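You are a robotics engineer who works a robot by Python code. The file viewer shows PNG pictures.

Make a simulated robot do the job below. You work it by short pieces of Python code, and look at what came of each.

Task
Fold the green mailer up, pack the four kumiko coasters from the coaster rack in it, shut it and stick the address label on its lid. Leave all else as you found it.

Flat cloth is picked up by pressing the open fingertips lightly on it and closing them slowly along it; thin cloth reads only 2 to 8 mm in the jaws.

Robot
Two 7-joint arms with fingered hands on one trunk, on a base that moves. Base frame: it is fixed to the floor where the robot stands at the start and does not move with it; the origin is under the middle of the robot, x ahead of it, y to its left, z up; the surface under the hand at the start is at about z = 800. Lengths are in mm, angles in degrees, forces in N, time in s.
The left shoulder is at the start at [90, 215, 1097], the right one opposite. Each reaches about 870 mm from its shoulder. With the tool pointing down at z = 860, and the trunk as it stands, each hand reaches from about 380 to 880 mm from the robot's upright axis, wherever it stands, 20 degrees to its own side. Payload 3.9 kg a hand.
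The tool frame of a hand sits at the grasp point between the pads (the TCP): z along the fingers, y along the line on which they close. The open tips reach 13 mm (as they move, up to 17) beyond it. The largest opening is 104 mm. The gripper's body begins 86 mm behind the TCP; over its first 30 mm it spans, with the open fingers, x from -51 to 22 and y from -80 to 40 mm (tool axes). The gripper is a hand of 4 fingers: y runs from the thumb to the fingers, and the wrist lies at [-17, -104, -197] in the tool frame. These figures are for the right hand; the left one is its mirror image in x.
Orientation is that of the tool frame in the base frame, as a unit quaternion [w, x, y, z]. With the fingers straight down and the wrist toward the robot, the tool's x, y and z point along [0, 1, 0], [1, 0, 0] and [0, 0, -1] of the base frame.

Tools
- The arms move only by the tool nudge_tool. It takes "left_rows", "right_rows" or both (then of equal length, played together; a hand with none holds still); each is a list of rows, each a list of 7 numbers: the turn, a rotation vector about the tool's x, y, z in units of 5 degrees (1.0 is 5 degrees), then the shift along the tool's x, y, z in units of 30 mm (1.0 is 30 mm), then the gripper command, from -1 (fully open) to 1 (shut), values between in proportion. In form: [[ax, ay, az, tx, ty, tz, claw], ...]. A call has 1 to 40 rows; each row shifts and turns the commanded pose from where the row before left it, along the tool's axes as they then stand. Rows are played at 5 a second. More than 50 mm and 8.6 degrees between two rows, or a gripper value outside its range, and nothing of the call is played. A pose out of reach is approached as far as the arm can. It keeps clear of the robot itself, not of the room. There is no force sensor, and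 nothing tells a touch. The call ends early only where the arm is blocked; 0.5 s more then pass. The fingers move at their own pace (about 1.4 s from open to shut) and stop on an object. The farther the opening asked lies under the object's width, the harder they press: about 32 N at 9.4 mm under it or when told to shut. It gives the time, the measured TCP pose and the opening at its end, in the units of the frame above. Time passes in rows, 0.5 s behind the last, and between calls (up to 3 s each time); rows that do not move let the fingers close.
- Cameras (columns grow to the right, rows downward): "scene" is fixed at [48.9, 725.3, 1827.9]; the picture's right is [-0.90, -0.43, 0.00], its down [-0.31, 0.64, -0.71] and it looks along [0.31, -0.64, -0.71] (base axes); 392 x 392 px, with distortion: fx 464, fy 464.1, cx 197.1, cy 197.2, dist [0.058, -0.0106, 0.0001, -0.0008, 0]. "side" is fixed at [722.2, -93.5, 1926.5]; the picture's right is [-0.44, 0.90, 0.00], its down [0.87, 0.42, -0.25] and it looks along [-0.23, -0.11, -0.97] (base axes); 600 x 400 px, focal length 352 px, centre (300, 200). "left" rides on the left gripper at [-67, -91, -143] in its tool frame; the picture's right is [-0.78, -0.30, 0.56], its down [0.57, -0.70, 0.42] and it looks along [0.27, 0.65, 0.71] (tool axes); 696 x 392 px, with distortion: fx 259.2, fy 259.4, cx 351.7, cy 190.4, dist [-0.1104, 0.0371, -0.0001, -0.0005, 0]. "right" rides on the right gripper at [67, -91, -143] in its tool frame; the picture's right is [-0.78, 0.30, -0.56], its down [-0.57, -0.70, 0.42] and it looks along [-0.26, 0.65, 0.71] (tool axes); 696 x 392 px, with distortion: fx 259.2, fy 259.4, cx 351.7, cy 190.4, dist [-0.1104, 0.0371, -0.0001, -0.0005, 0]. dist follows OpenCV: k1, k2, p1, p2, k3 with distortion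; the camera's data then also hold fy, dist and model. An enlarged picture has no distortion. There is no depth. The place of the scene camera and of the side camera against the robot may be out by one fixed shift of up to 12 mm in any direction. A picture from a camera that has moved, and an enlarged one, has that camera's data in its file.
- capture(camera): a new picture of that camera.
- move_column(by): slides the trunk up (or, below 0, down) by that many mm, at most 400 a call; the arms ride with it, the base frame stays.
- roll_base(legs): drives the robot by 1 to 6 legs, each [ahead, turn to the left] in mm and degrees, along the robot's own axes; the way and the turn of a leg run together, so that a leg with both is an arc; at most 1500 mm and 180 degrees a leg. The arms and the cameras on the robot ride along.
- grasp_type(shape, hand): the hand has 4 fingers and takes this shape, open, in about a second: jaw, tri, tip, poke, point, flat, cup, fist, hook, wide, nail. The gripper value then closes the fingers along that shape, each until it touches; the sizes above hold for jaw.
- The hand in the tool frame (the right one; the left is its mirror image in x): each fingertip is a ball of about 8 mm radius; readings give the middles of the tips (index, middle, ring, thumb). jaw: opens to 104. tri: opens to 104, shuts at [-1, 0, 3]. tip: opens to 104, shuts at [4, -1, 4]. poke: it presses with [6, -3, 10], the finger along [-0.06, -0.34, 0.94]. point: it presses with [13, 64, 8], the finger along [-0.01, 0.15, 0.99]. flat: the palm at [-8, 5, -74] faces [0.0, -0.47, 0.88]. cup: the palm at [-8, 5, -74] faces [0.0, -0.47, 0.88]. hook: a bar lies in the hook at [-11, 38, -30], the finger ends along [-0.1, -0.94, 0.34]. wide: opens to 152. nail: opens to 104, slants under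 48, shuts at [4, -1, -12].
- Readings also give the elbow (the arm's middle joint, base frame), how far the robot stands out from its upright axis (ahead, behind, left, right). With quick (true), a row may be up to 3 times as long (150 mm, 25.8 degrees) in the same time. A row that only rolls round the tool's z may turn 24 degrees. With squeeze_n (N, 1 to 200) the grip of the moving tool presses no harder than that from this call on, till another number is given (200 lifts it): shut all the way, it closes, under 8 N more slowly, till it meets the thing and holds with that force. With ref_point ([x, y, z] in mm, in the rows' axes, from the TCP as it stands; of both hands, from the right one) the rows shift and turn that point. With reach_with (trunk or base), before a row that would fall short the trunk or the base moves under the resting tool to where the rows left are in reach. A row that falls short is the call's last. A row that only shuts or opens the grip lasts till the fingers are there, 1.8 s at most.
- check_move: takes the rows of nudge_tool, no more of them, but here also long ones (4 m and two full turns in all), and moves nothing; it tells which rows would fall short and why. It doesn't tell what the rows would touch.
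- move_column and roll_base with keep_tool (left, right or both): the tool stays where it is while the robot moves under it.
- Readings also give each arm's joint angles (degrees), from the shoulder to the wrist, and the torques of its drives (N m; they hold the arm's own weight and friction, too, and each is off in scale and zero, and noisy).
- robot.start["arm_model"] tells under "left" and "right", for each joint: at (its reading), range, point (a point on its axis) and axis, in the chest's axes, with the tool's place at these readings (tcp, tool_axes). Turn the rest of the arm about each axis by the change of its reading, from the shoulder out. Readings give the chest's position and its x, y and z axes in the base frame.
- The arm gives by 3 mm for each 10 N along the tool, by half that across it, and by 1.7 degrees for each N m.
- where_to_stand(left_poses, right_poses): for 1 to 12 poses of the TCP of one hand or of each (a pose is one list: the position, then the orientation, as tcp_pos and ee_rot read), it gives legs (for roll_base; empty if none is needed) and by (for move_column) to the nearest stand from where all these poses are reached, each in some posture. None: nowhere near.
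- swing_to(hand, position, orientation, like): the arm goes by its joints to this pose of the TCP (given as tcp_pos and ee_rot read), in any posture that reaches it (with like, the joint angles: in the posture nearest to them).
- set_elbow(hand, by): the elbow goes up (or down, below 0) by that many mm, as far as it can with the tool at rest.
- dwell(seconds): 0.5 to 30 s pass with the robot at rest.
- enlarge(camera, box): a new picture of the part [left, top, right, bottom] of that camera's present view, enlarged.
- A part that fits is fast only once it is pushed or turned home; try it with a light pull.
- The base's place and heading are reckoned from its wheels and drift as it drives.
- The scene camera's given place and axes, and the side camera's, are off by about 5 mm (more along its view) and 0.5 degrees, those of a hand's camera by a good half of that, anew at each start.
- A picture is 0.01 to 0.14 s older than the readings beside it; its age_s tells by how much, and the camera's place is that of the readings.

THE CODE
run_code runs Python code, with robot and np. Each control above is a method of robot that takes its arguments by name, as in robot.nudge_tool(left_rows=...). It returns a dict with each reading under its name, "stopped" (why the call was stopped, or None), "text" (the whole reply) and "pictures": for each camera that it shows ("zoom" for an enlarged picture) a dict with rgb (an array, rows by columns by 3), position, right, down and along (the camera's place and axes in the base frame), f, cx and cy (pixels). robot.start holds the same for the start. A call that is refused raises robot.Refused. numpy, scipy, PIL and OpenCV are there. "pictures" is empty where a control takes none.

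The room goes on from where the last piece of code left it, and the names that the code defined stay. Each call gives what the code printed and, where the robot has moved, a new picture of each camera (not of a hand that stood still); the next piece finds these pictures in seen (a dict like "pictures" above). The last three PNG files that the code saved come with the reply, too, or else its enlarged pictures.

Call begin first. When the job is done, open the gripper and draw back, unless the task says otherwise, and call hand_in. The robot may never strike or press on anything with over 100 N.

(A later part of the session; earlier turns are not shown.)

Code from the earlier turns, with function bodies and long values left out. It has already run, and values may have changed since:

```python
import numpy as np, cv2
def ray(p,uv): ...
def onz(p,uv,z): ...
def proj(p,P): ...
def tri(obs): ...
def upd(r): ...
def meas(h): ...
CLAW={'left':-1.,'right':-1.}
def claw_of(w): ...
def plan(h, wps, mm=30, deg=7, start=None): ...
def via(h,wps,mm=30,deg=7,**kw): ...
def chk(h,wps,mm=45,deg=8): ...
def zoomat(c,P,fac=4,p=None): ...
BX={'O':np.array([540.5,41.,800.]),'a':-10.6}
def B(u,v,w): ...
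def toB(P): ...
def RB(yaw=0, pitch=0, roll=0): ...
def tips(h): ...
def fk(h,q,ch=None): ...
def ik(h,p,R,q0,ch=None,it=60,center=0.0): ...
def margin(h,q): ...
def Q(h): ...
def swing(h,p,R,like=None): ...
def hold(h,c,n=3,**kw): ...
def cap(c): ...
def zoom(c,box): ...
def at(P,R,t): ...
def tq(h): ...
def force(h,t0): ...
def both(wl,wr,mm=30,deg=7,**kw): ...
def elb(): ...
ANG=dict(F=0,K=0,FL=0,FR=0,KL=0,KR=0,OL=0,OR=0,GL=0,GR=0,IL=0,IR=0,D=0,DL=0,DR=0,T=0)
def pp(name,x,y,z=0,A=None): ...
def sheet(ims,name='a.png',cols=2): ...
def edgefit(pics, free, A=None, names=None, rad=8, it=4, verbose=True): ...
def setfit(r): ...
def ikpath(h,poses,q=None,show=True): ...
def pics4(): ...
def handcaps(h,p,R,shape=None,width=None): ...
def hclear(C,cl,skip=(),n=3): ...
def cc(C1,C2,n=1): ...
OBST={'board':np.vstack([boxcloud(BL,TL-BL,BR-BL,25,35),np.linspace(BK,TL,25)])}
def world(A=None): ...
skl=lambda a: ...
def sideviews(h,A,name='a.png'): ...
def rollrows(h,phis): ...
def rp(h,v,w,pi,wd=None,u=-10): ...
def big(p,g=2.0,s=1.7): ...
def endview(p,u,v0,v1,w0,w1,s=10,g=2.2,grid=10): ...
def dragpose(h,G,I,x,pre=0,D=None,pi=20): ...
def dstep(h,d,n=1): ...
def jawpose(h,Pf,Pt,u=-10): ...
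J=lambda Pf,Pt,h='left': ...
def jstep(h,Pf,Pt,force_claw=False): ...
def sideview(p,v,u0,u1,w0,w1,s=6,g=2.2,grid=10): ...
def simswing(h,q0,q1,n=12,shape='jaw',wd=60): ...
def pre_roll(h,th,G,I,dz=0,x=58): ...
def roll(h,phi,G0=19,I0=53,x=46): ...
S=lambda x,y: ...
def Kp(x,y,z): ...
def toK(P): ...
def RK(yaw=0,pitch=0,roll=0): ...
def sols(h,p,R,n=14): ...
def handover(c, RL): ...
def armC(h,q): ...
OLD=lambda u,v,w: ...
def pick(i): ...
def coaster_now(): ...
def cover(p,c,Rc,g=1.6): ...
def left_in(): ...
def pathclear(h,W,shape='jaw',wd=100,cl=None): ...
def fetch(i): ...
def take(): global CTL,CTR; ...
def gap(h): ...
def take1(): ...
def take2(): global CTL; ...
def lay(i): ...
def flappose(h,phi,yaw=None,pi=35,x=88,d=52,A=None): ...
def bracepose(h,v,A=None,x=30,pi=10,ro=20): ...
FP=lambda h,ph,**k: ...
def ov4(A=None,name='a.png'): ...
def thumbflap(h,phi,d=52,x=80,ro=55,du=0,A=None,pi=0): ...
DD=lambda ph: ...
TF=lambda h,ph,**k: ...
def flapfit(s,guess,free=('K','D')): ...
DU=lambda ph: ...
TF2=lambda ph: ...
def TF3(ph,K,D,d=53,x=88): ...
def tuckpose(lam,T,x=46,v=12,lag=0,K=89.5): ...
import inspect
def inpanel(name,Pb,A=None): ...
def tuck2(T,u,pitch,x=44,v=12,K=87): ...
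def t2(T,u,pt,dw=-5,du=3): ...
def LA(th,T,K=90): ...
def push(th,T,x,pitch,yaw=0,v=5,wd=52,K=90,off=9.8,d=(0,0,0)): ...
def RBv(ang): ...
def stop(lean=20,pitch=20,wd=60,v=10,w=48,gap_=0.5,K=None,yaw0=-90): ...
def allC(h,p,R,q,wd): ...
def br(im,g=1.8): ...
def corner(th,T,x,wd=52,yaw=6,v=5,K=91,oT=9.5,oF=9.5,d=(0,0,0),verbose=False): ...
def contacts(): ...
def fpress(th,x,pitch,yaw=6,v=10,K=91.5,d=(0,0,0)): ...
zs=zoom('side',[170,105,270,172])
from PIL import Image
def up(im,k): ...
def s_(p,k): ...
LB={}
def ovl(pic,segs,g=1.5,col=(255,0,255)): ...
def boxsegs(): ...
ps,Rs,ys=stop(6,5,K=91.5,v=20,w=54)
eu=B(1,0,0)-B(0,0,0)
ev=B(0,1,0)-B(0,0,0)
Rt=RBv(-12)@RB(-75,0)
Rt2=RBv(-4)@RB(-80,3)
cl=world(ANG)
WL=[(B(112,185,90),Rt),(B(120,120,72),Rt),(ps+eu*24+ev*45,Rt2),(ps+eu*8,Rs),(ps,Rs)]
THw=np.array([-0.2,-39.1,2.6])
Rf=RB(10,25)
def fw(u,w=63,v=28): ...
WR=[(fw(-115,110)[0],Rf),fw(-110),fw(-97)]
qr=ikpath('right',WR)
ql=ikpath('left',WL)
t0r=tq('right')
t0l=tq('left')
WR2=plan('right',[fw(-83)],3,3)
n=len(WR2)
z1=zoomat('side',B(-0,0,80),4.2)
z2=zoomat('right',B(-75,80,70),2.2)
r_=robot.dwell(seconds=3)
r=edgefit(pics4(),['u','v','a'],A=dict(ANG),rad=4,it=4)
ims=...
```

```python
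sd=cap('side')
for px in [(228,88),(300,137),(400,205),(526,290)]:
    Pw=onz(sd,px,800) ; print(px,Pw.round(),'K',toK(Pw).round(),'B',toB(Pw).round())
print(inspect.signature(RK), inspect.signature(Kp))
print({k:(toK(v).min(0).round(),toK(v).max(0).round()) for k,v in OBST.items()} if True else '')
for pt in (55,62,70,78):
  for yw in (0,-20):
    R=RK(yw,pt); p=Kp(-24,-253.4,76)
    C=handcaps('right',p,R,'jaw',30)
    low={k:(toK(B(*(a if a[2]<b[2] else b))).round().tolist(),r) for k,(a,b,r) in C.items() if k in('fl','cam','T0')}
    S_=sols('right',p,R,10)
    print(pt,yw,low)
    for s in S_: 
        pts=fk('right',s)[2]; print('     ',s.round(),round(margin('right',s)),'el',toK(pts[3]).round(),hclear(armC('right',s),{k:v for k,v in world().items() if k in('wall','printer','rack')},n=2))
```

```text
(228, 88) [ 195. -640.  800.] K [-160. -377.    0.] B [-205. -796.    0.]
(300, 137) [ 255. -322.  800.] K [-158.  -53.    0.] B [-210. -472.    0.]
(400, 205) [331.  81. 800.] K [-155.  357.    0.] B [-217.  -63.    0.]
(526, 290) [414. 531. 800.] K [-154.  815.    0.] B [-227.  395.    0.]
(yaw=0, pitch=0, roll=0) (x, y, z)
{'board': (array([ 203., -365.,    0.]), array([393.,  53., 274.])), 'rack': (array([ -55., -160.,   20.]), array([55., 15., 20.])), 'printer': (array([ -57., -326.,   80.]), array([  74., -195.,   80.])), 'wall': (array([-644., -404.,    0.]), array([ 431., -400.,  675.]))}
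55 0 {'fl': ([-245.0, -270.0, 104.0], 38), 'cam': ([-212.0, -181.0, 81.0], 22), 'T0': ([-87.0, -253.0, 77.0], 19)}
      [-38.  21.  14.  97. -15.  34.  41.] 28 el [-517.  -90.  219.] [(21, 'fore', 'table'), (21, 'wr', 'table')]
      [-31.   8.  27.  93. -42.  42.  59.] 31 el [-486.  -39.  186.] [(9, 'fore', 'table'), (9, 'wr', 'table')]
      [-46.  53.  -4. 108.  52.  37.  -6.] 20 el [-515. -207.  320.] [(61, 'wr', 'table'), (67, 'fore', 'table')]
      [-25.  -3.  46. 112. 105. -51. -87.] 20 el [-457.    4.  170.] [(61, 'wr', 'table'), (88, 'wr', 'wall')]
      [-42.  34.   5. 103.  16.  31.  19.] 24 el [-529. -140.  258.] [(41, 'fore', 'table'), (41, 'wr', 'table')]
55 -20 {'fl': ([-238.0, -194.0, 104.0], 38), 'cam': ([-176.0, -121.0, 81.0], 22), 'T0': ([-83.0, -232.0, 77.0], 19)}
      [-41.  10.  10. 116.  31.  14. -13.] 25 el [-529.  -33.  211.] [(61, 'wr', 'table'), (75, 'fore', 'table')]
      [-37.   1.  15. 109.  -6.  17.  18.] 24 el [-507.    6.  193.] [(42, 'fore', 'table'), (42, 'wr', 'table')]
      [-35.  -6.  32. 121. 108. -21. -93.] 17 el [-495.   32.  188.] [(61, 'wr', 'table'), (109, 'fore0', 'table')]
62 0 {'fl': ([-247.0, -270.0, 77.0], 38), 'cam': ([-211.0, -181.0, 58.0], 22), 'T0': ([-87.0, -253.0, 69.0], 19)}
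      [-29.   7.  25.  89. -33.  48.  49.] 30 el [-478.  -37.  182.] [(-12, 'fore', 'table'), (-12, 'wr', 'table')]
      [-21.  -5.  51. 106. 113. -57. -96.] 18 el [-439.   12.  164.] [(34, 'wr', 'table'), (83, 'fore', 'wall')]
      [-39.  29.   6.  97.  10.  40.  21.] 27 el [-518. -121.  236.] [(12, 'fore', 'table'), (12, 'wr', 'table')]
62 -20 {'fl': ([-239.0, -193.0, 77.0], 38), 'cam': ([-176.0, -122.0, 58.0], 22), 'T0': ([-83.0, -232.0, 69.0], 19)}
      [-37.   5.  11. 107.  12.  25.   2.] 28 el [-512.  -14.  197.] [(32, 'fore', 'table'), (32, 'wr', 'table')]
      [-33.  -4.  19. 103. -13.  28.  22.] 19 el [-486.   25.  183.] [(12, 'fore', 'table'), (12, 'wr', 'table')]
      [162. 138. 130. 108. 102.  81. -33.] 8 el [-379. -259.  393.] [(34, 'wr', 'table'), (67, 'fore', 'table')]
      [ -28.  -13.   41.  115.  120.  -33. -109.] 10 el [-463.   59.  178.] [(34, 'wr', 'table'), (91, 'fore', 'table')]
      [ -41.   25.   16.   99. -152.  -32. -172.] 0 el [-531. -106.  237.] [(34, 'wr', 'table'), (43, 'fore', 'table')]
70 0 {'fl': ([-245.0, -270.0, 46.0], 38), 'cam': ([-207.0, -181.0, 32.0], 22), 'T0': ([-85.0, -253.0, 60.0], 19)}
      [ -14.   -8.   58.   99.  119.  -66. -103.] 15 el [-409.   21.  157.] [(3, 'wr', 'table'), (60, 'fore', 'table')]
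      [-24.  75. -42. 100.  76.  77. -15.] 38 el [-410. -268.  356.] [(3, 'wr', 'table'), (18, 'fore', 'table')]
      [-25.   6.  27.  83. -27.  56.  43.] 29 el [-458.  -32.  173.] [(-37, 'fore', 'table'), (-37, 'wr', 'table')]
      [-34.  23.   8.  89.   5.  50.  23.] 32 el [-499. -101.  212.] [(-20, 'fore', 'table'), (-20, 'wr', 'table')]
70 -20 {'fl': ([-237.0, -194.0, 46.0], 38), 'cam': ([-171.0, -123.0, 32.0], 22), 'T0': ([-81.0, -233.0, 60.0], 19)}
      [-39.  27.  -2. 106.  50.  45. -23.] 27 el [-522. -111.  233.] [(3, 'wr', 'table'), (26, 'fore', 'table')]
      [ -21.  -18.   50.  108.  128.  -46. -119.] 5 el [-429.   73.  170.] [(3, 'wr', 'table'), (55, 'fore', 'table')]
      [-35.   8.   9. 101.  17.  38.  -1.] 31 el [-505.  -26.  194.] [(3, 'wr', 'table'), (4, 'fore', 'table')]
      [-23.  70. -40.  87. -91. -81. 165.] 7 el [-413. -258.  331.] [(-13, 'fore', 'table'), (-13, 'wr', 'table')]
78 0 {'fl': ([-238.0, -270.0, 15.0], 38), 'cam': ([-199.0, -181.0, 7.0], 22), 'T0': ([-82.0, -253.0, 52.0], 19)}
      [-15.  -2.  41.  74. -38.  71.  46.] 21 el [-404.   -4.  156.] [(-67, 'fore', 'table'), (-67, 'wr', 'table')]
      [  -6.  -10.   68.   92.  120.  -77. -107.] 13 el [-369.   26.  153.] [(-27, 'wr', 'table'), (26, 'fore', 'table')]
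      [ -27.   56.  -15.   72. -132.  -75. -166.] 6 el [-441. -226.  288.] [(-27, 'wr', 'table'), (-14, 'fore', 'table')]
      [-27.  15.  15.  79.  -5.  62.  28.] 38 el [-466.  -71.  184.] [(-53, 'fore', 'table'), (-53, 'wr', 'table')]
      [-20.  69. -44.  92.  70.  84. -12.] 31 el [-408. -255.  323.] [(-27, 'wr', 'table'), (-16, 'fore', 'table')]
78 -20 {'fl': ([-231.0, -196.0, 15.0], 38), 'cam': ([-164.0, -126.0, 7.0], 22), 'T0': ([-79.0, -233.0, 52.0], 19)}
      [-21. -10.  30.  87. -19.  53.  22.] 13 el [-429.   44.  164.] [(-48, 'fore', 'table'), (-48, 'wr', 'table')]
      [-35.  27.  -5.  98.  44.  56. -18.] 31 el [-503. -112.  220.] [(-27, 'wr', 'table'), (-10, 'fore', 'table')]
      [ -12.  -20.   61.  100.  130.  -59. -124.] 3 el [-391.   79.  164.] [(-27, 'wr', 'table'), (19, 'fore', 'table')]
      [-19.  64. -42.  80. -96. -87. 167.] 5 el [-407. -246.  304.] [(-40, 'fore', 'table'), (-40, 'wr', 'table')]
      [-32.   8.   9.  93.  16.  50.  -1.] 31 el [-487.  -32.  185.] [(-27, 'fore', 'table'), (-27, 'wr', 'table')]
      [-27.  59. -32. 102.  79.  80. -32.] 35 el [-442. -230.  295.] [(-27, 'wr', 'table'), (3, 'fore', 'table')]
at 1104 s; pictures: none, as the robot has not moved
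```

```python
for pt in (68,75):
  for yw in (0,15):
    R=RB(yw,pt); p=B(-36,0,108)
    print(pt,yw)
    for s in sols('right',p,R,16):
        pts=fk('right',s)[2]; print('     ',s.round(),round(margin('right',s)),'el',toB(pts[3]).round(),'wr',toB(pts[5]).round())
print('path')
Wp=[(Kp(-24,-253.4,76),RK(0,72)),(Kp(-40,-253.4,140),RK(0,78)),(Kp(-30,0,170),RK(0,75)),(B(-36,-150,170),RB(0,72)),(B(-36,0,150),RB(0,72)),(B(-36,0,108),RB(0,72))]
for seed in ([-34,23,8,89,5,50,23],[-14,-8,58,99,119,-66,-103]):
    q,e=ik('right',Wp[0][0],Wp[0][1],np.array(seed,float),None,80,0.2)
    ikpath('right',[w[:2] for w in plan('right',Wp[1:],90,20,start=Wp[0]+(0,))] if False else Wp,q)
    print()
```

```text
68 0
      [  7. -10. -71.  81.  78.  75. -88.] 13 el [-366. -343.  164.] wr [-257.  -17.   85.]
      [ 17.  -9. -76.  57. -95. -83. 113.] 14 el [-322. -341.  174.] wr [-257.  -17.   85.]
68 15
      [ 20.   3. -79.  70. -94. -71. 117.] 26 el [-300. -401.  170.] wr [-246.  -74.   85.]
      [  1.  -1. -68.  92.  75.  54. -83.] 22 el [-386. -390.  154.] wr [-246.  -74.   85.]
75 0
      [  9. -11. -73.  73.  71.  79. -81.] 12 el [-358. -335.  168.] wr [-253.  -17.   58.]
      [ 19. -11. -77.  50. -99. -87. 119.] 12 el [-315. -331.  179.] wr [-253.  -17.   58.]
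75 15
      [  2.  -2. -69.  85.  64.  59. -73.] 21 el [-382. -380.  155.] wr [-241.  -72.   58.]
      [ 22.   2. -81.  63. -98. -76. 123.] 25 el [-289. -391.  175.] wr [-241.  -72.   58.]
path
   [ -72. -670.   76.] q [-31.  17.  13.  85.  -5.  54.  29.] e 0.0 m 35 wr [-291. -692.   37.] el [-537. -505.  195.]
   [ -88. -670.  140.] q [-34.  13.  18.  94.  -8.  55.  34.] e 0.0 m 32 wr [-301. -692.   79.] el [-553. -486.  198.]
   [ -84. -417.  170.] q [-52.   3. -19. 124.  -3.  37.  -3.] e 0.0 m 14 wr [-300. -439.  120.] el [-623. -400.  242.]
   [ -36. -150.  170.] q [-30.  -2. -54. 114.  45.  41. -76.] e 0.0 m 21 wr [-255. -167.  131.] el [-531. -378.  182.]
   [-36.  -0. 150.] q [  3. -10. -70.  86.  71.  71. -90.] e 0.0 m 13 wr [-255.  -17.  111.] el [-382. -342.  163.]
   [-36.  -0. 108.] q [  8. -10. -72.  77.  74.  77. -84.] e 0.0 m 13 wr [-255.  -17.   69.] el [-361. -339.  166.]

   [ -72. -670.   76.] q [ -13.   -8.   60.   97.  120.  -69. -104.] e 0.0 m 15 wr [-291. -692.   37.] el [-455. -404.  156.]
   [ -88. -670.  140.] q [ -15.  -11.   61.  106.  125.  -68. -100.] e 0.0 m 12 wr [-301. -692.   79.] el [-467. -392.  159.]
   [ -84. -417.  170.] q [ -55.  -16.    5.  132.  138.  -43. -133.] e 0.0 m 7 wr [-300. -439.  120.] el [-605. -320.  248.]
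   [ -36. -150.  170.] q [ -59.  -23.  -33.  112.  139.  -39. -172.] e 94.7 m 0 wr [-293. -176.  112.] el [-593. -268.  270.]
   [-36.  -0. 150.] q [ -66.  -23.  -41.   91.  136.  -50. -172.] e 334.3 m 0 wr [-410.  -75.   67.] el [-607. -258.  293.]
   [-36.  -0. 108.] q [ -60.  -23.  -31.   84.  138.  -54. -172.] e 344.0 m 0 wr [-420. -104.   16.] el [-595. -268.  273.]
at 1104 s; pictures: none, as the robot has not moved
```

```python
cl=world(ANG)
W=[(B(-50,-80,200),RB(10,28)),(B(-10,-260,220),RB(0,45))]
print(pathclear('right',W,'jaw',62,cl)); print(chk('right',W))
q0=ikpath('right',[w[:2] for w in plan('right',W,80,20)])
pT,RT=Kp(-20,-60,220),RK(0,60)
qT,e=ik('right',pT,RT,np.array([-45,10,0,115,0,35,10.]),None,80,0.2); print(qT.round(),e,margin('right',qT))
for o in simswing('right',q0,qT): print(o)
```

```text
[(62, 'T2', 'F'), (66, 'T2', 'F')]
every row is in reach
right fingertips at the last pose, as now bent (base frame): [[525.0, -149.0, 1046.0], [522.0, -170.0, 1047.0], [515.0, -191.0, 1049.0], [469.0, -147.0, 992.0]]
   [-69. -23. 174.] q [  48.   10.  -88.  110.  -17. -100.   91.] e 0.0 m 15 wr [-245.  -71.  304.] el [-177. -406.  250.]
   [-50. -80. 200.] q [ 26.  12. -74. 118. -34. -90.  69.] e 0.0 m 25 wr [-229. -129.  325.] el [-263. -442.  186.]
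   [ -37. -140.  207.] q [  7.  14. -65. 123. -49. -77.  60.] e 0.0 m 21 wr [-229. -179.  312.] el [-351. -461.  159.]
   [ -23. -200.  213.] q [ -3.  19. -57. 127. -56. -67.  61.] e 0.0 m 17 wr [-227. -228.  299.] el [-401. -489.  160.]
   [ -10. -260.  220.] q [ -9.  25. -49. 130. -61. -58.  67.] e 0.0 m 14 wr [-223. -277.  285.] el [-433. -523.  172.]
[-53.   0.  -5. 136. -41.  16.  45.] 0.0020921818876569044 8.482362971886971
((114, 'upper', 'table'), [-10.0, -260.0, 220.0], 271)
((113, 'upper', 'table'), [-5.0, -267.0, 219.0], 280)
((113, 'upper', 'table'), [-1.0, -277.0, 218.0], 292)
((116, 'upper', 'table'), [2.0, -290.0, 217.0], 305)
((119, 'upper', 'table'), [3.0, -307.0, 216.0], 319)
((122, 'fore0', 'table'), [1.0, -327.0, 215.0], 329)
((125, 'fore0', 'table'), [-3.0, -349.0, 215.0], 329)
((128, 'fore0', 'table'), [-10.0, -373.0, 214.0], 329)
((132, 'fore0', 'table'), [-20.0, -399.0, 214.0], 329)
((138, 'fore0', 'table'), [-34.0, -425.0, 215.0], 328)
((144, 'fore0', 'table'), [-52.0, -451.0, 217.0], 328)
((143, 'fore', 'table'), [-72.0, -477.0, 220.0], 327)
at 1104 s; pictures: scene, side
```

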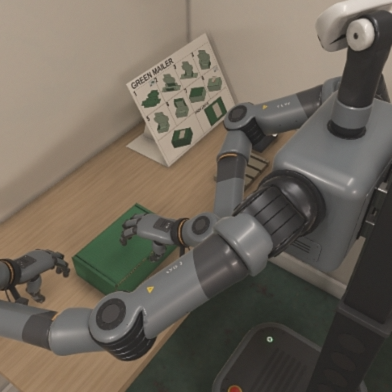

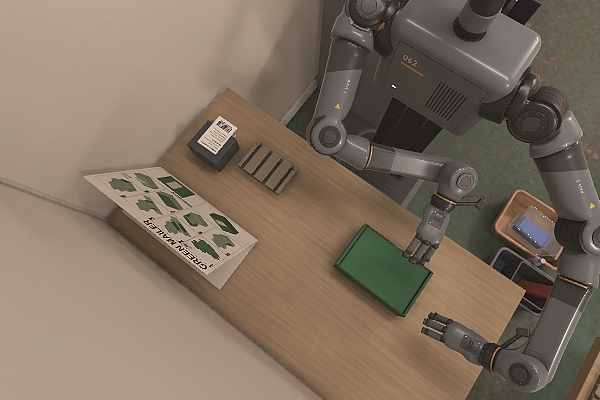

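```python
via('right',W,mm=30)
elb(); print(Q('right'))
pT,RT=Kp(-20,-130,190),RK(0,68)
qT,e=ik('right',pT,RT,np.array([-45,10,0,115,0,35,10.]),None,80,0.2); print(qT.round(),e,margin('right',qT))
S2=simswing('right',Q('right'),qT)
for o in S2[::2]: print(o)
if min(o[0][0] for o in S2)>40:
    swing('right',pT,RT,like=qT); elb()
```

```text
right B [  -9.6 -256.   222.3] err [0.4 4.  2.3] rot [ 0.2  0.1 -0. ] w 62.6 q [66, 56, -111, 137, -29, -102, 118]
  elbows [-294.  275.  346.] [-161. -596.  401.]
[  66.4   55.5 -110.7  136.7  -28.8 -101.8  118.3]
[-46.   5.   5. 123. -18.  29.  32.] 0.0015654079791798956 19.517167228085675
((167, 'T2', 'OR'), [-11.0, -256.0, 222.0], 267)
((91, 'T2', 'OR'), [-50.0, -141.0, 199.0], 205)
((128, 'T2', 'GR'), [-51.0, -85.0, 238.0], 192)
((121, 'upper', 'table'), [-3.0, -125.0, 277.0], 252)
((111, 'upper', 'table'), [39.0, -263.0, 265.0], 329)
((113, 'fore0', 'table'), [-5.0, -454.0, 212.0], 329)
  right B [ -71.1 -546.2  189.7] err [-0.4  0.4 -0.3] rot [-0.  -0.1  0. ] w 62.6 q [-47, 5, 5, 123, -18, 30, 32]
  elbows [-294.  275.  346.] [-604. -430.  225.]
at 1111 s; pictures: scene, right, side
```

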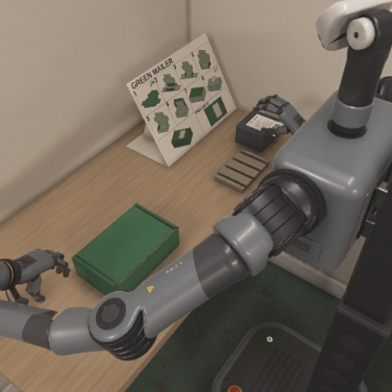

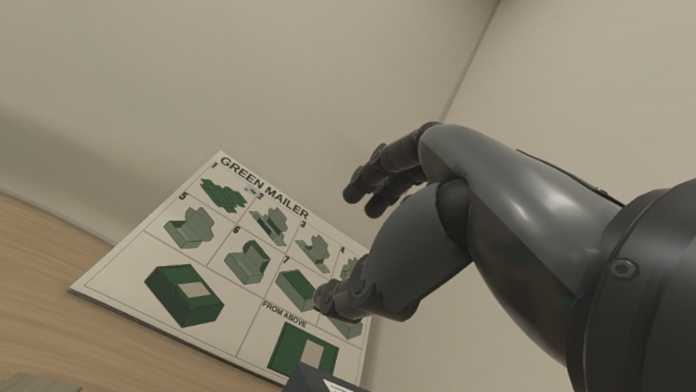

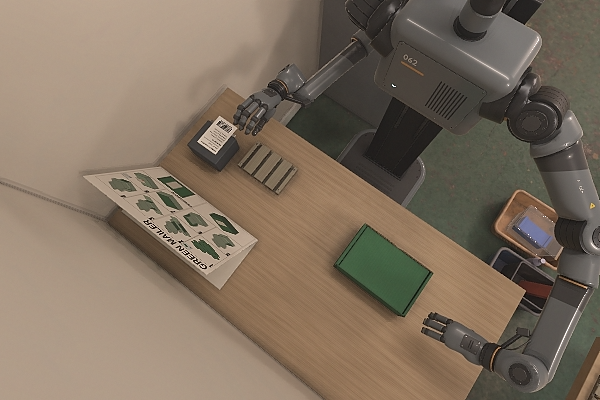

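```python
zb=zoom('side',[160,172,205,202]); zc=zoom('scene',[190,85,240,135])
Image.fromarray(up(br(zb['rgb'],1.3),2)).save('a.png'); Image.fromarray(up(br(zc['rgb'],1.3),2.5)).save('b.png')
sd=cap('side')
for px in [(320,90),(322,10),(350,130)]:
    print(px,[ (z,onz(sd,px,z).round().tolist()) for z in (0,500,900)])
```

```text
(320, 90) [(0, [-420.0, -513.0, -0.0]), (500, [-121.0, -403.0, 500.0]), (900, [117.0, -315.0, 900.0])]
(322, 10) [(0, [-967.0, -754.0, 0.0]), (500, [-527.0, -581.0, 500.0]), (900, [-174.0, -443.0, 900.0])]
(350, 130) [(0, [-253.0, -238.0, 0.0]), (500, [2.0, -199.0, 500.0]), (900, [206.0, -168.0, 900.0])]
at 1111 s; pictures: a.png, b.png
```

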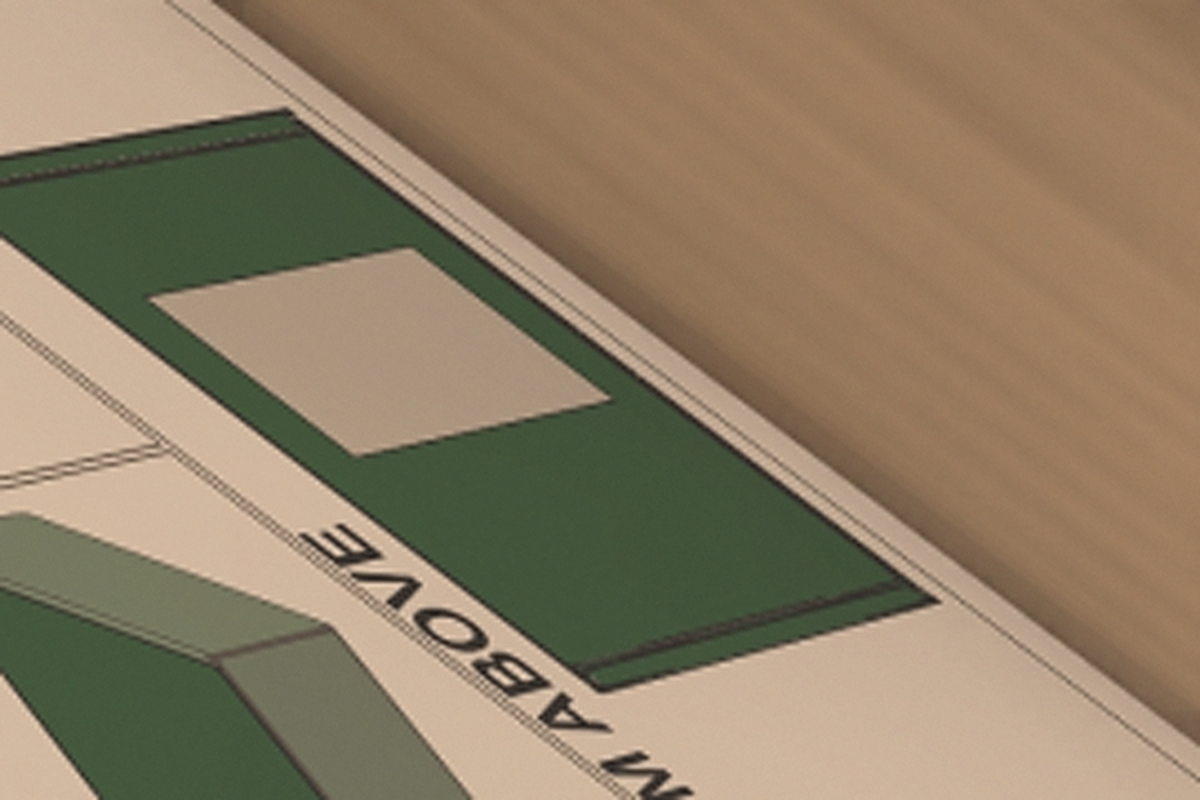

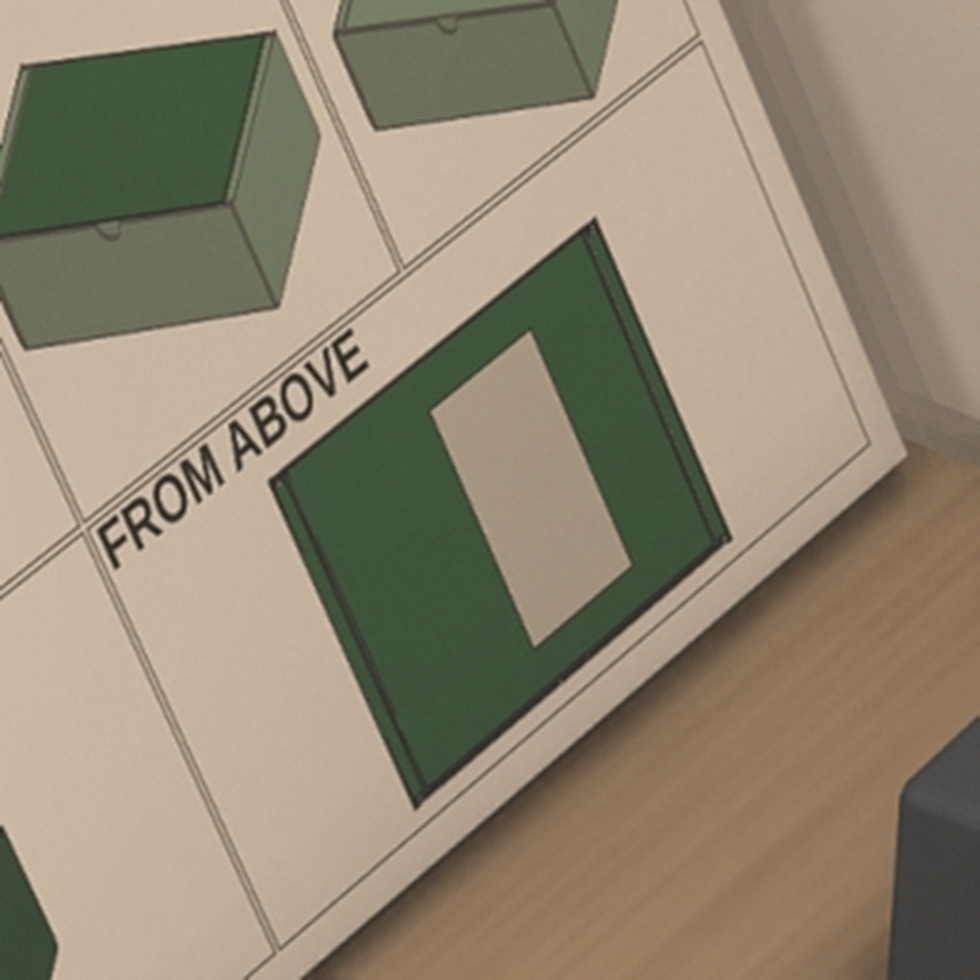

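```python
import cv2
print(pp('OL',78,0,-1.5),pp('F',0,0,-1.5),pp('K',0,0,-1.5))
HW,HD=abs(pp('OL',40,0,-1.5)[1]),78.3
dst=np.float32([[HD,HW],[HD,-HW],[-HD,-HW],[-HD,HW]])
H=cv2.getPerspectiveTransform(np.float32([[269,482],[596,216],[732,540],[415,809]]),dst)
L1=cv2.perspectiveTransform(np.float32([[[430,412],[530,330],[632,565],[535,648]]]),H)[0]; print(L1.round(1),L1.mean(0))
# earlier side view (c.png, turned by 180)
H=cv2.getPerspectiveTransform(np.float32([[452,405],[757,639],[590,668],[301,445]]),dst)
L2=cv2.perspectiveTransform(np.float32([[[560,512],[654,583],[535,605],[448,537]]]),H)[0]; print(L2.round(1),L2.mean(0))
zb=zoomat('right',np.array(cap('right')['position'])+ray(cap('right'),(185,295))*500 if False else Kp(215,-60,70),3)
Image.fromarray(up(br(zb['rgb'],1.5),1.6)).save('a.png')
```

```text
[  0.  121.7  79.5] [-78.3   0.    1.5] [78.3  0.   1.5]
[[ 57.   18. ]
 [ 57.1 -57.1]
 [-56.7 -58.1]
 [-57.2  16.6]] [  0.  -20.2]
[[ 55.1  15.5]
 [ 56.3 -59. ]
 [-57.  -57.9]
 [-56.   15.5]] [ -0.4 -21.4]
at 1111 s; pictures: a.png
```

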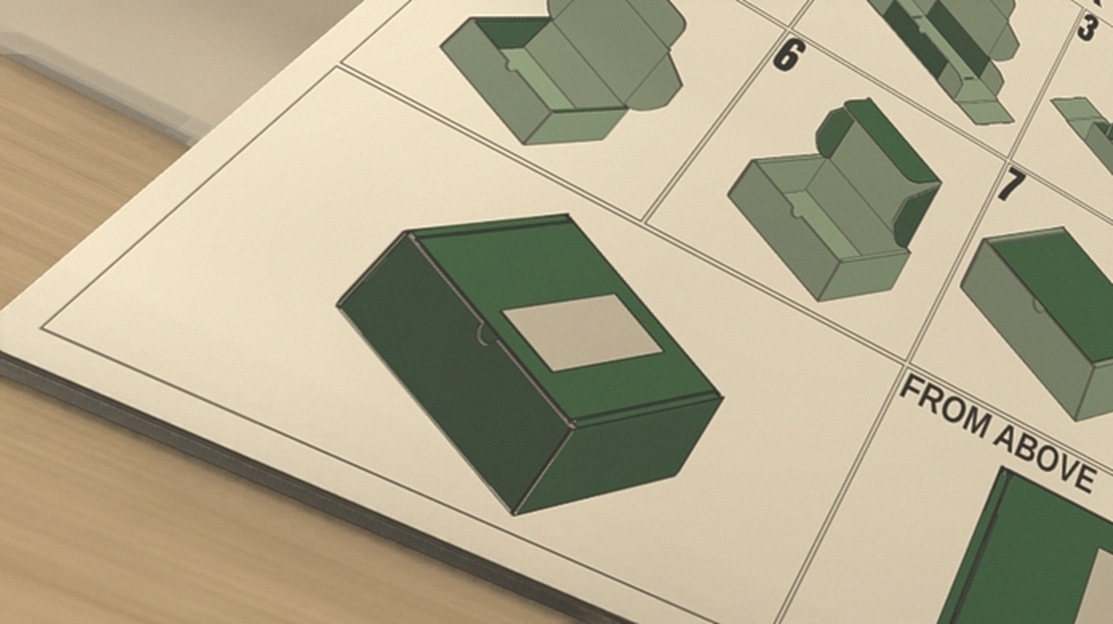

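```python
LABEL_T=np.array([0.,-20.5])
Rg=RK(0,70)
hold('right',claw_of(36),2)
W=[(Kp(-75,-200,150),Rg),(Kp(-80,-253.4,125),RK(0,60))]
print(chk('right',W)); print(pathclear('right',W,'jaw',36,world()))
ikpath('right',W)
via('right',W,mm=25); elb()
c1=cap('right')
W=[(Kp(-75,-253.4,90),Rg)]
print(chk('right',W))
via('right',W,mm=15); elb()
c2=cap('right')
sheet([br(c1['rgb'],1.3),br(c2['rgb'],1.3)],'a.png',2)
for c in (c1,c2): print({k:np.round(proj(c,v),1) for k,v in LB.items()})
```

```text
right B [ -70.6 -545.8  189.8] err [-0.   0.8 -0.2] rot [ 0.  -0.1  0.1] w 35.2 q [-46, 5, 5, 123, -18, 30, 32]
every row is in reach
right fingertips at the last pose, as now bent (base frame): [[313.0, -527.0, 945.0], [310.0, -547.0, 945.0], [303.0, -567.0, 948.0], [286.0, -531.0, 901.0]]
[(31, 'T2', 'printer'), (34, 'T2', 'printer')]
   [-124. -618.  150.] q [-46.   5.  17. 109. -19.  47.  39.] e 0.0 m 20 wr [-344. -640.  119.] el [-602. -435.  224.]
   [-128. -671.  125.] q [-42.   9.  25. 103. -30.  45.  54.] e 0.0 m 24 wr [-350. -694.  133.] el [-591. -462.  218.]
  right B [-127.3 -670.   124.7] err [ 0.4  1.4 -0.3] rot [0.  0.1 0.1] w 35.4 q [-48, 19, 17, 106, -10, 40, 40]
  elbows [-294.  275.  346.] [-616. -501.  251.]
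every row is in reach
right fingertips at the last pose, as now bent (base frame): [[315.0, -528.0, 913.0], [311.0, -547.0, 913.0], [304.0, -567.0, 914.0], [294.0, -533.0, 864.0]]
  right B [-122.7 -669.8   89.2] err [ 0.1  1.5 -0.8] rot [-0.  -0.2 -0.2] w 35.4 q [-40, 15, 15, 92, -7, 55, 32]
  elbows [-294.  275.  346.] [-578. -490.  218.]
{'nr': array([[337.3, 304.2]]), 'nl': array([[259.1, 261.1]]), 'fl': array([[259.1, 236.4]]), 'fr': array([[311.7, 271. ]]), 'barL': array([[246.3, 246.5]])}
{'nr': array([[358.6, 277.7]]), 'nl': array([[281.2, 231. ]]), 'fl': array([[263. , 231.5]]), 'fr': array([[317.1, 267.1]]), 'barL': array([[262.9, 223.4]])}
at 1115 s; pictures: scene, right, side, a.png
```

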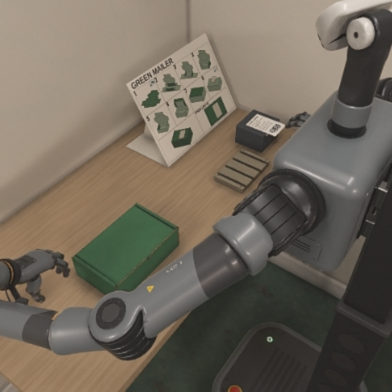

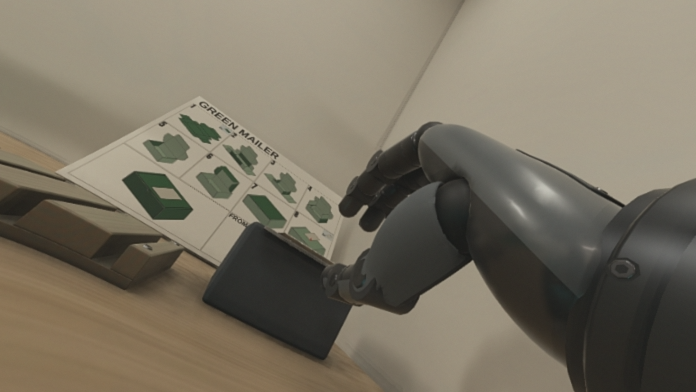

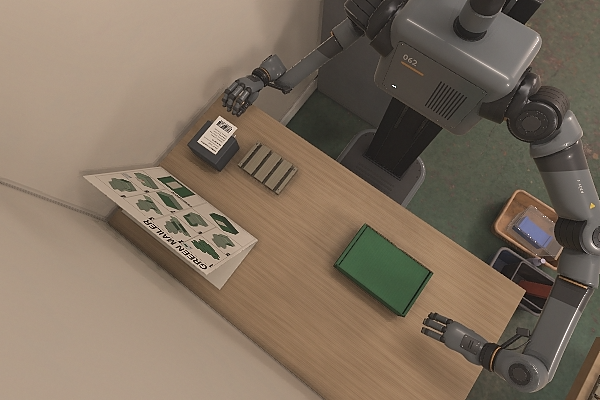

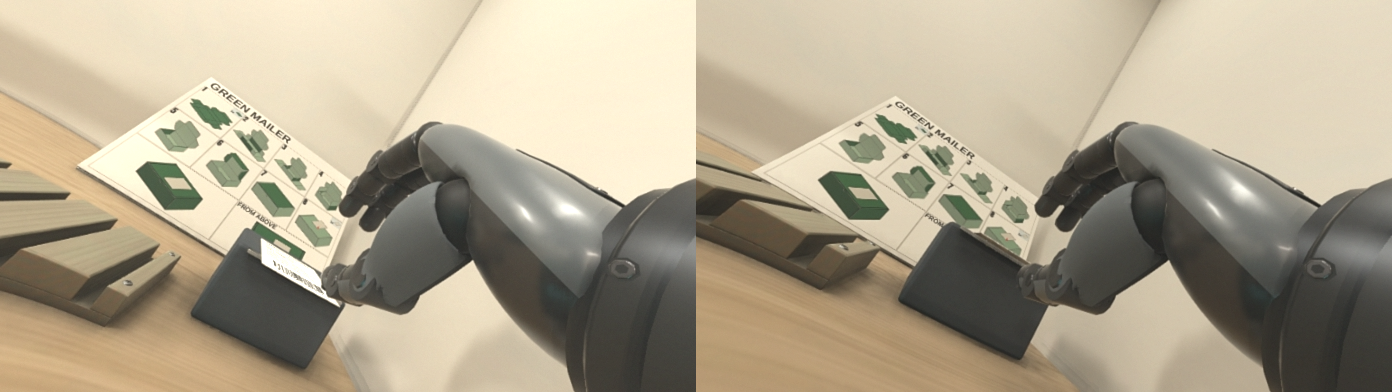

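```python
z=zoomat('right',(LB['nl']*0.8+LB['nr']*0.2),5)
im=br(z['rgb'],1.8)
for k in ('nl','barL','fl','nr'):
    u_,v_=proj(z,LB[k])[0]; cv2.circle(im,(int(round(u_)),int(round(v_))),3,(255,0,255),1)
Image.fromarray(up(im,2)).save('a.png')
Image.fromarray(up(br(c1['rgb'],1.3)[220:330,230:370],8)).save('b.png')
```

```text
at 1115 s; pictures: a.png, b.png
```

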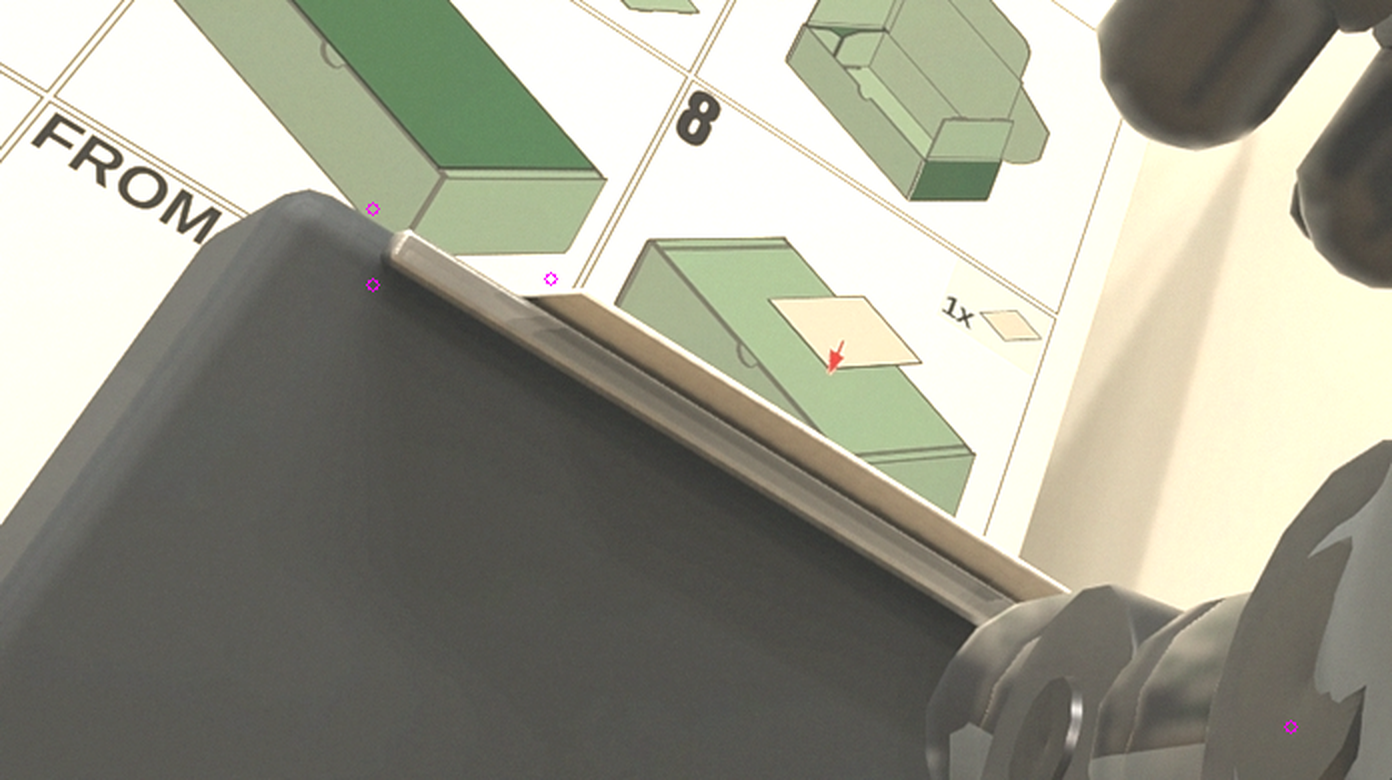

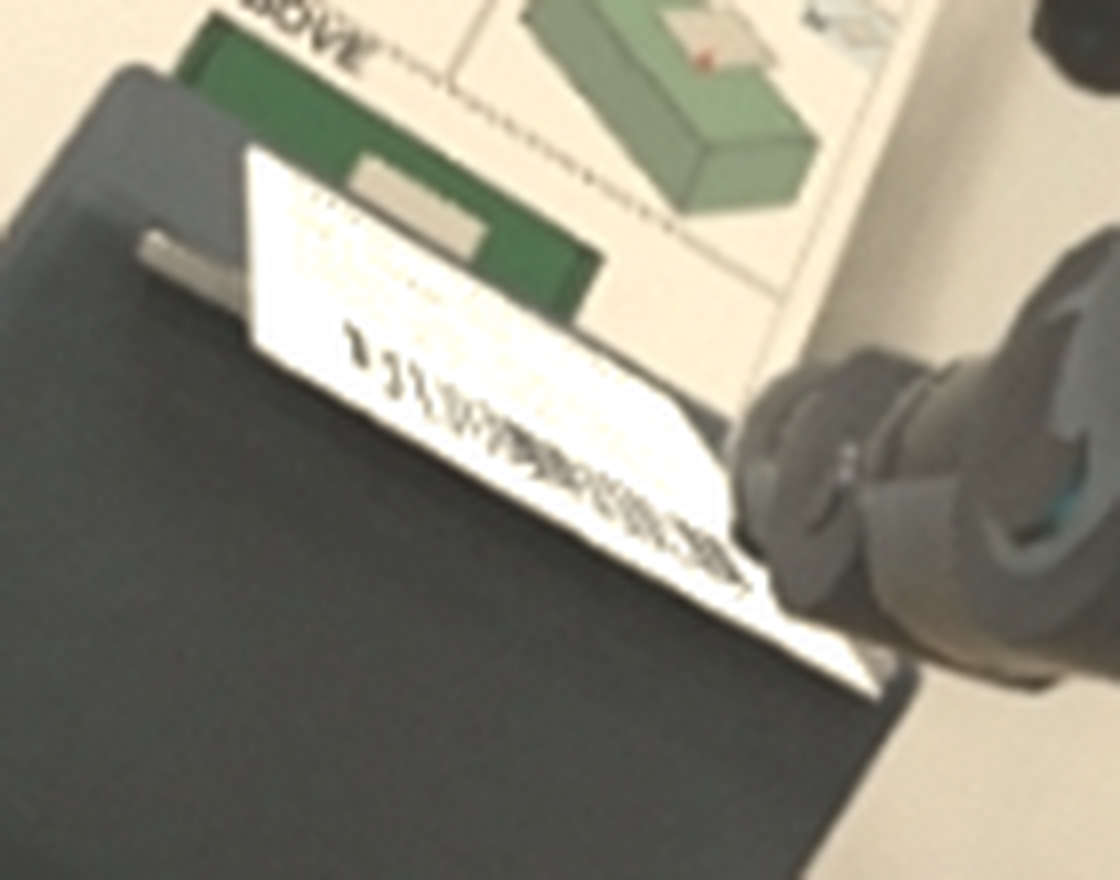

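```python
a=(230+(252+.5)/8-.5,220+(347+.5)/8-.5); b=(230+(882+.5)/8-.5,220+(700+.5)/8-.5)
for name,obs in [('nl c1+z',[(c1,a),(z,s_((583,291),2))]),('nl all',[(c1,a),(z,s_((583,291),2)),(zs,s_((808,274),2))]),('nr',[(c1,b),(zs,s_((592,128),2))]),('bar',[(c1,(230+150/8-.5,220+232/8-.5)),(z,s_((408,231),2)),(zs,s_((789,366),2))])]:
    Pw,e=tri(obs); print(name,toK(Pw).round(1),np.round(e,1))
n1=onz(c1,a,875); n2=onz(c1,b,875); print(toK(n1).round(1),toK(n2).round(1),np.linalg.norm(n1-n2))
pm,Rm=meas('right'); print(((tips('right')-pm)@Rm).round(1))
```

```text
nl c1+z [ -38.  -217.4   75.8] [0.3 0.3]
nl all [ -35.4 -217.2   75.3] [0.3 1.1 1.3]
nr [ -34.8 -293.    75.3] [1.2 1.2]
bar [ -11.1 -205.    74.6] [0.3 1.5 1.8]
[ -34.4 -217.7   75. ] [ -30.9 -296.1   75. ] 78.479234927513
[[  8.3  26.5   4.7]
 [-10.6  26.3   4.2]
 [-31.9  25.7  -0.4]
 [  0.3 -27.6   3.2]]
at 1115 s; pictures: none, as the robot has not moved
```

```python
PC=np.array([0,-0.5,3.5])
Rg=RK(0,74)
def lp(x,w,R=Rg,y=-255.5): return at(Kp(x,y,w),R,PC),R
W=[lp(-60,76),lp(-21.5,76)]
print(chk('right',W))
via('right',W[:1],mm=12); via('right',W[1:],mm=8); elb()
print(np.array([toK(t) for t in tips('right')]).round(1))
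z=zoomat('right',Kp(-25,-250,75),3.5); z2=zoomat('side',Kp(-10,-255,75),6)
sheet([br(z['rgb'],1.8),br(z2['rgb'],1.3)],'a.png',2)
```

```text
every row is in reach
right fingertips at the last pose, as now bent (base frame): [[362.0, -538.0, 901.0], [359.0, -558.0, 901.0], [351.0, -578.0, 902.0], [345.0, -544.0, 850.0]]
  right B [-110.3 -670.8   77.1] err [ 0.6  2.3 -0.3] rot [ 0.  -0.3  0.1] w 35.4 q [-35, 15, 15, 85, -5, 60, 30]
  right B [ -73.1 -672.5   78. ] err [-0.7 -0.3  0.6] rot [-0.  -0.1 -0.1] w 35.4 q [-30, 16, 14, 83, -5, 57, 29]
  elbows [-294.  275.  346.] [-529. -502.  190.]
[[ -13.6 -247.5  102.2]
 [ -14.2 -266.4  102.1]
 [ -18.8 -287.7  102.8]
 [ -29.9 -255.5   50.6]]
at 1118 s; pictures: scene, right, side, a.png
```

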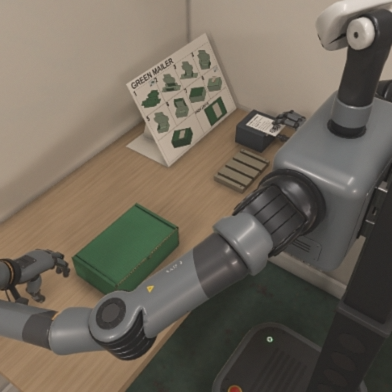

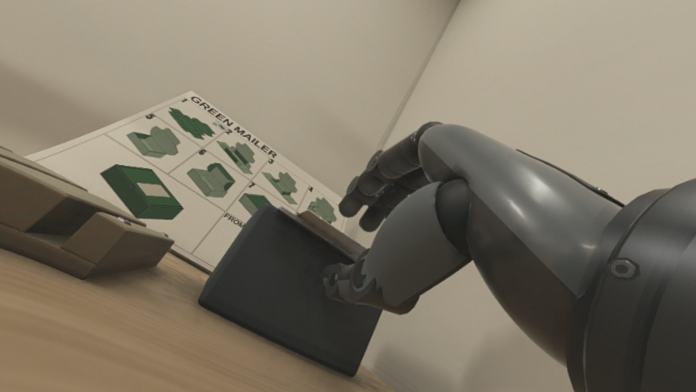

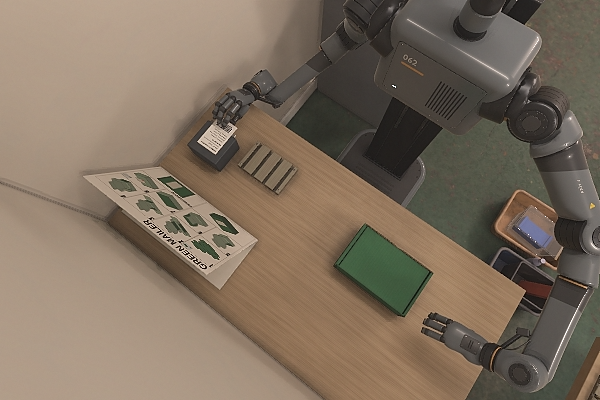

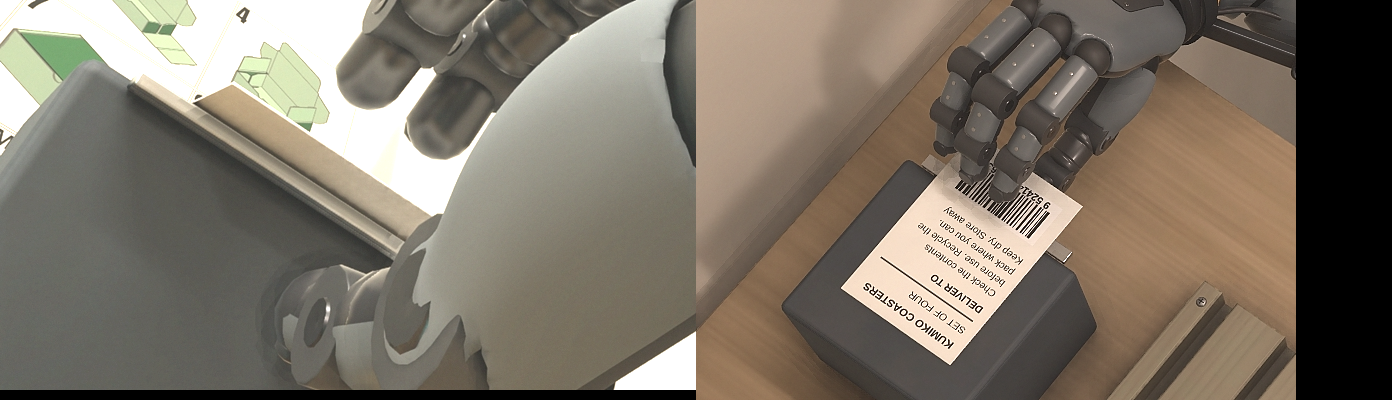

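```python
via('right',[lp(-21.5,75)],mm=3)
hold('right',claw_of(12),2,squeeze_n=12)
t0r=tq('right')
hold('right',1.0,3,squeeze_n=12)
print(np.array([toK(t) for t in tips('right')]).round(1), gap('right'), force('right',t0r))
z=zoomat('right',Kp(-25,-250,75),3); z2=zoomat('side',Kp(10,-255,75),6); z3=zoomat('scene',Kp(10,-255,75),6)
sheet([br(z['rgb'],1.6),br(z2['rgb'],1.3),br(z3['rgb'],1.3)],'a.png',2)
```

```text
right B [ -73.1 -672.    76. ] err [-0.7  0.2 -0.4] rot [-0.  -0.1 -0.1] w 35.4 q [-30, 16, 14, 83, -5, 57, 29]
  right B [ -73.  -671.9   76.2] err [-0.6  0.3 -0.2] rot [-0.  -0.1 -0.1] w 11.0 q [-30, 16, 14, 83, -5, 57, 29]
  right B [ -73.  -671.9   76.5] err [-0.6  0.3  0.1] rot [-0.1 -0.3  0. ] w 0.0 q [-30, 16, 14, 83, -5, 57, 29]
[[ -19.8 -248.1   81.4]
 [ -20.3 -265.    82.6]
 [ -22.8 -285.    81.6]
 [ -24.9 -254.8   68.4]] -1.5999999999999996 [ 0.2 -0.   1.6]
at 1121 s; pictures: scene, right, side, a.png
```

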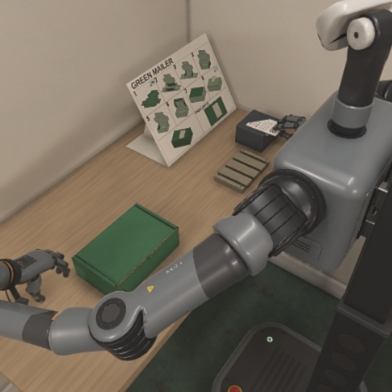

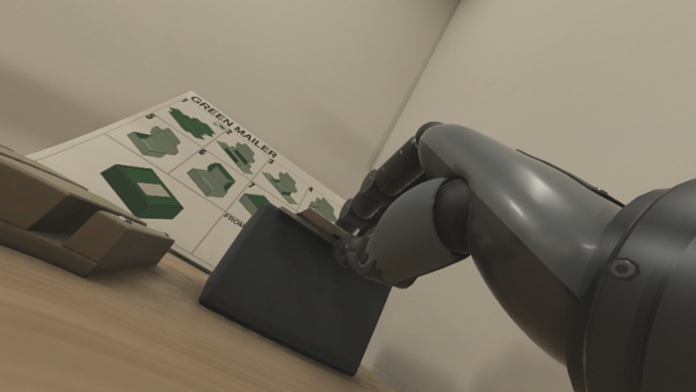

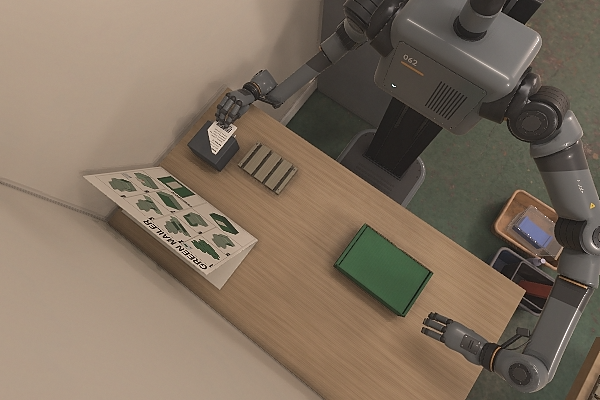

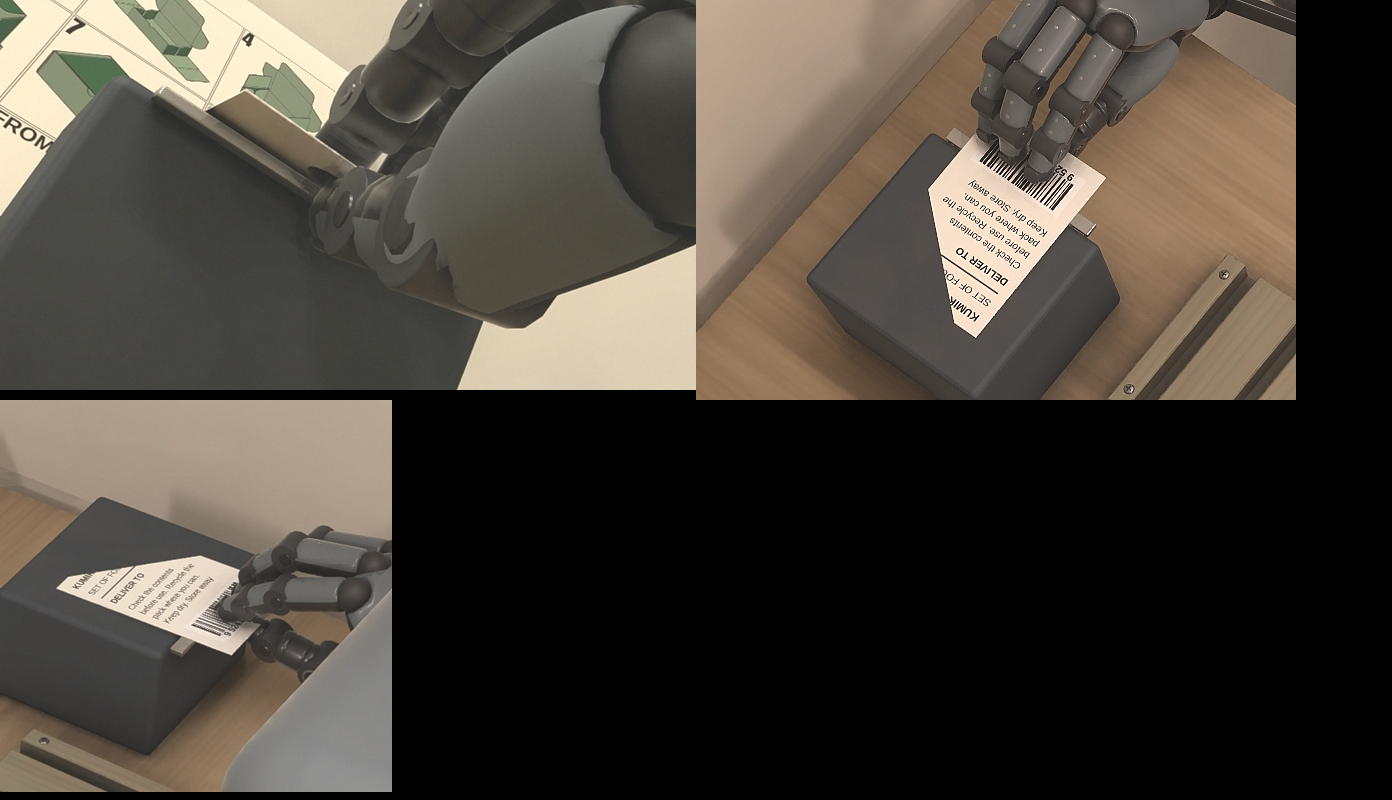

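```python
W=[lp(-22.5,80,RK(0,77)),lp(-24,88,RK(0,79))]
print(chk('right',W))
via('right',W,mm=4,deg=3)
print(force('right',t0r),gap('right'))
z=zoomat('right',Kp(-5,-250,85),2.5); z2=zoomat('side',Kp(10,-255,75),6); z3=zoomat('scene',Kp(10,-255,75),6)
sheet([br(z['rgb'],1.6),br(z2['rgb'],1.3),br(z3['rgb'],1.3)],'a.png',2)
```

```text
every row is in reach
right fingertips at the last pose, as now bent (base frame): [[353.0, -539.0, 894.0], [349.0, -556.0, 895.0], [344.0, -575.0, 893.0], [349.0, -545.0, 881.0]]
  right B [ -75.8 -672.4   89.3] err [-0.7 -0.1  0.1] rot [-0.1  0.   0. ] w 0.0 q [-28, 15, 15, 82, -4, 62, 28]
[-0.4  0.   0.6] -3.6500000000000004
at 1122 s; pictures: scene, right, side, a.png
```

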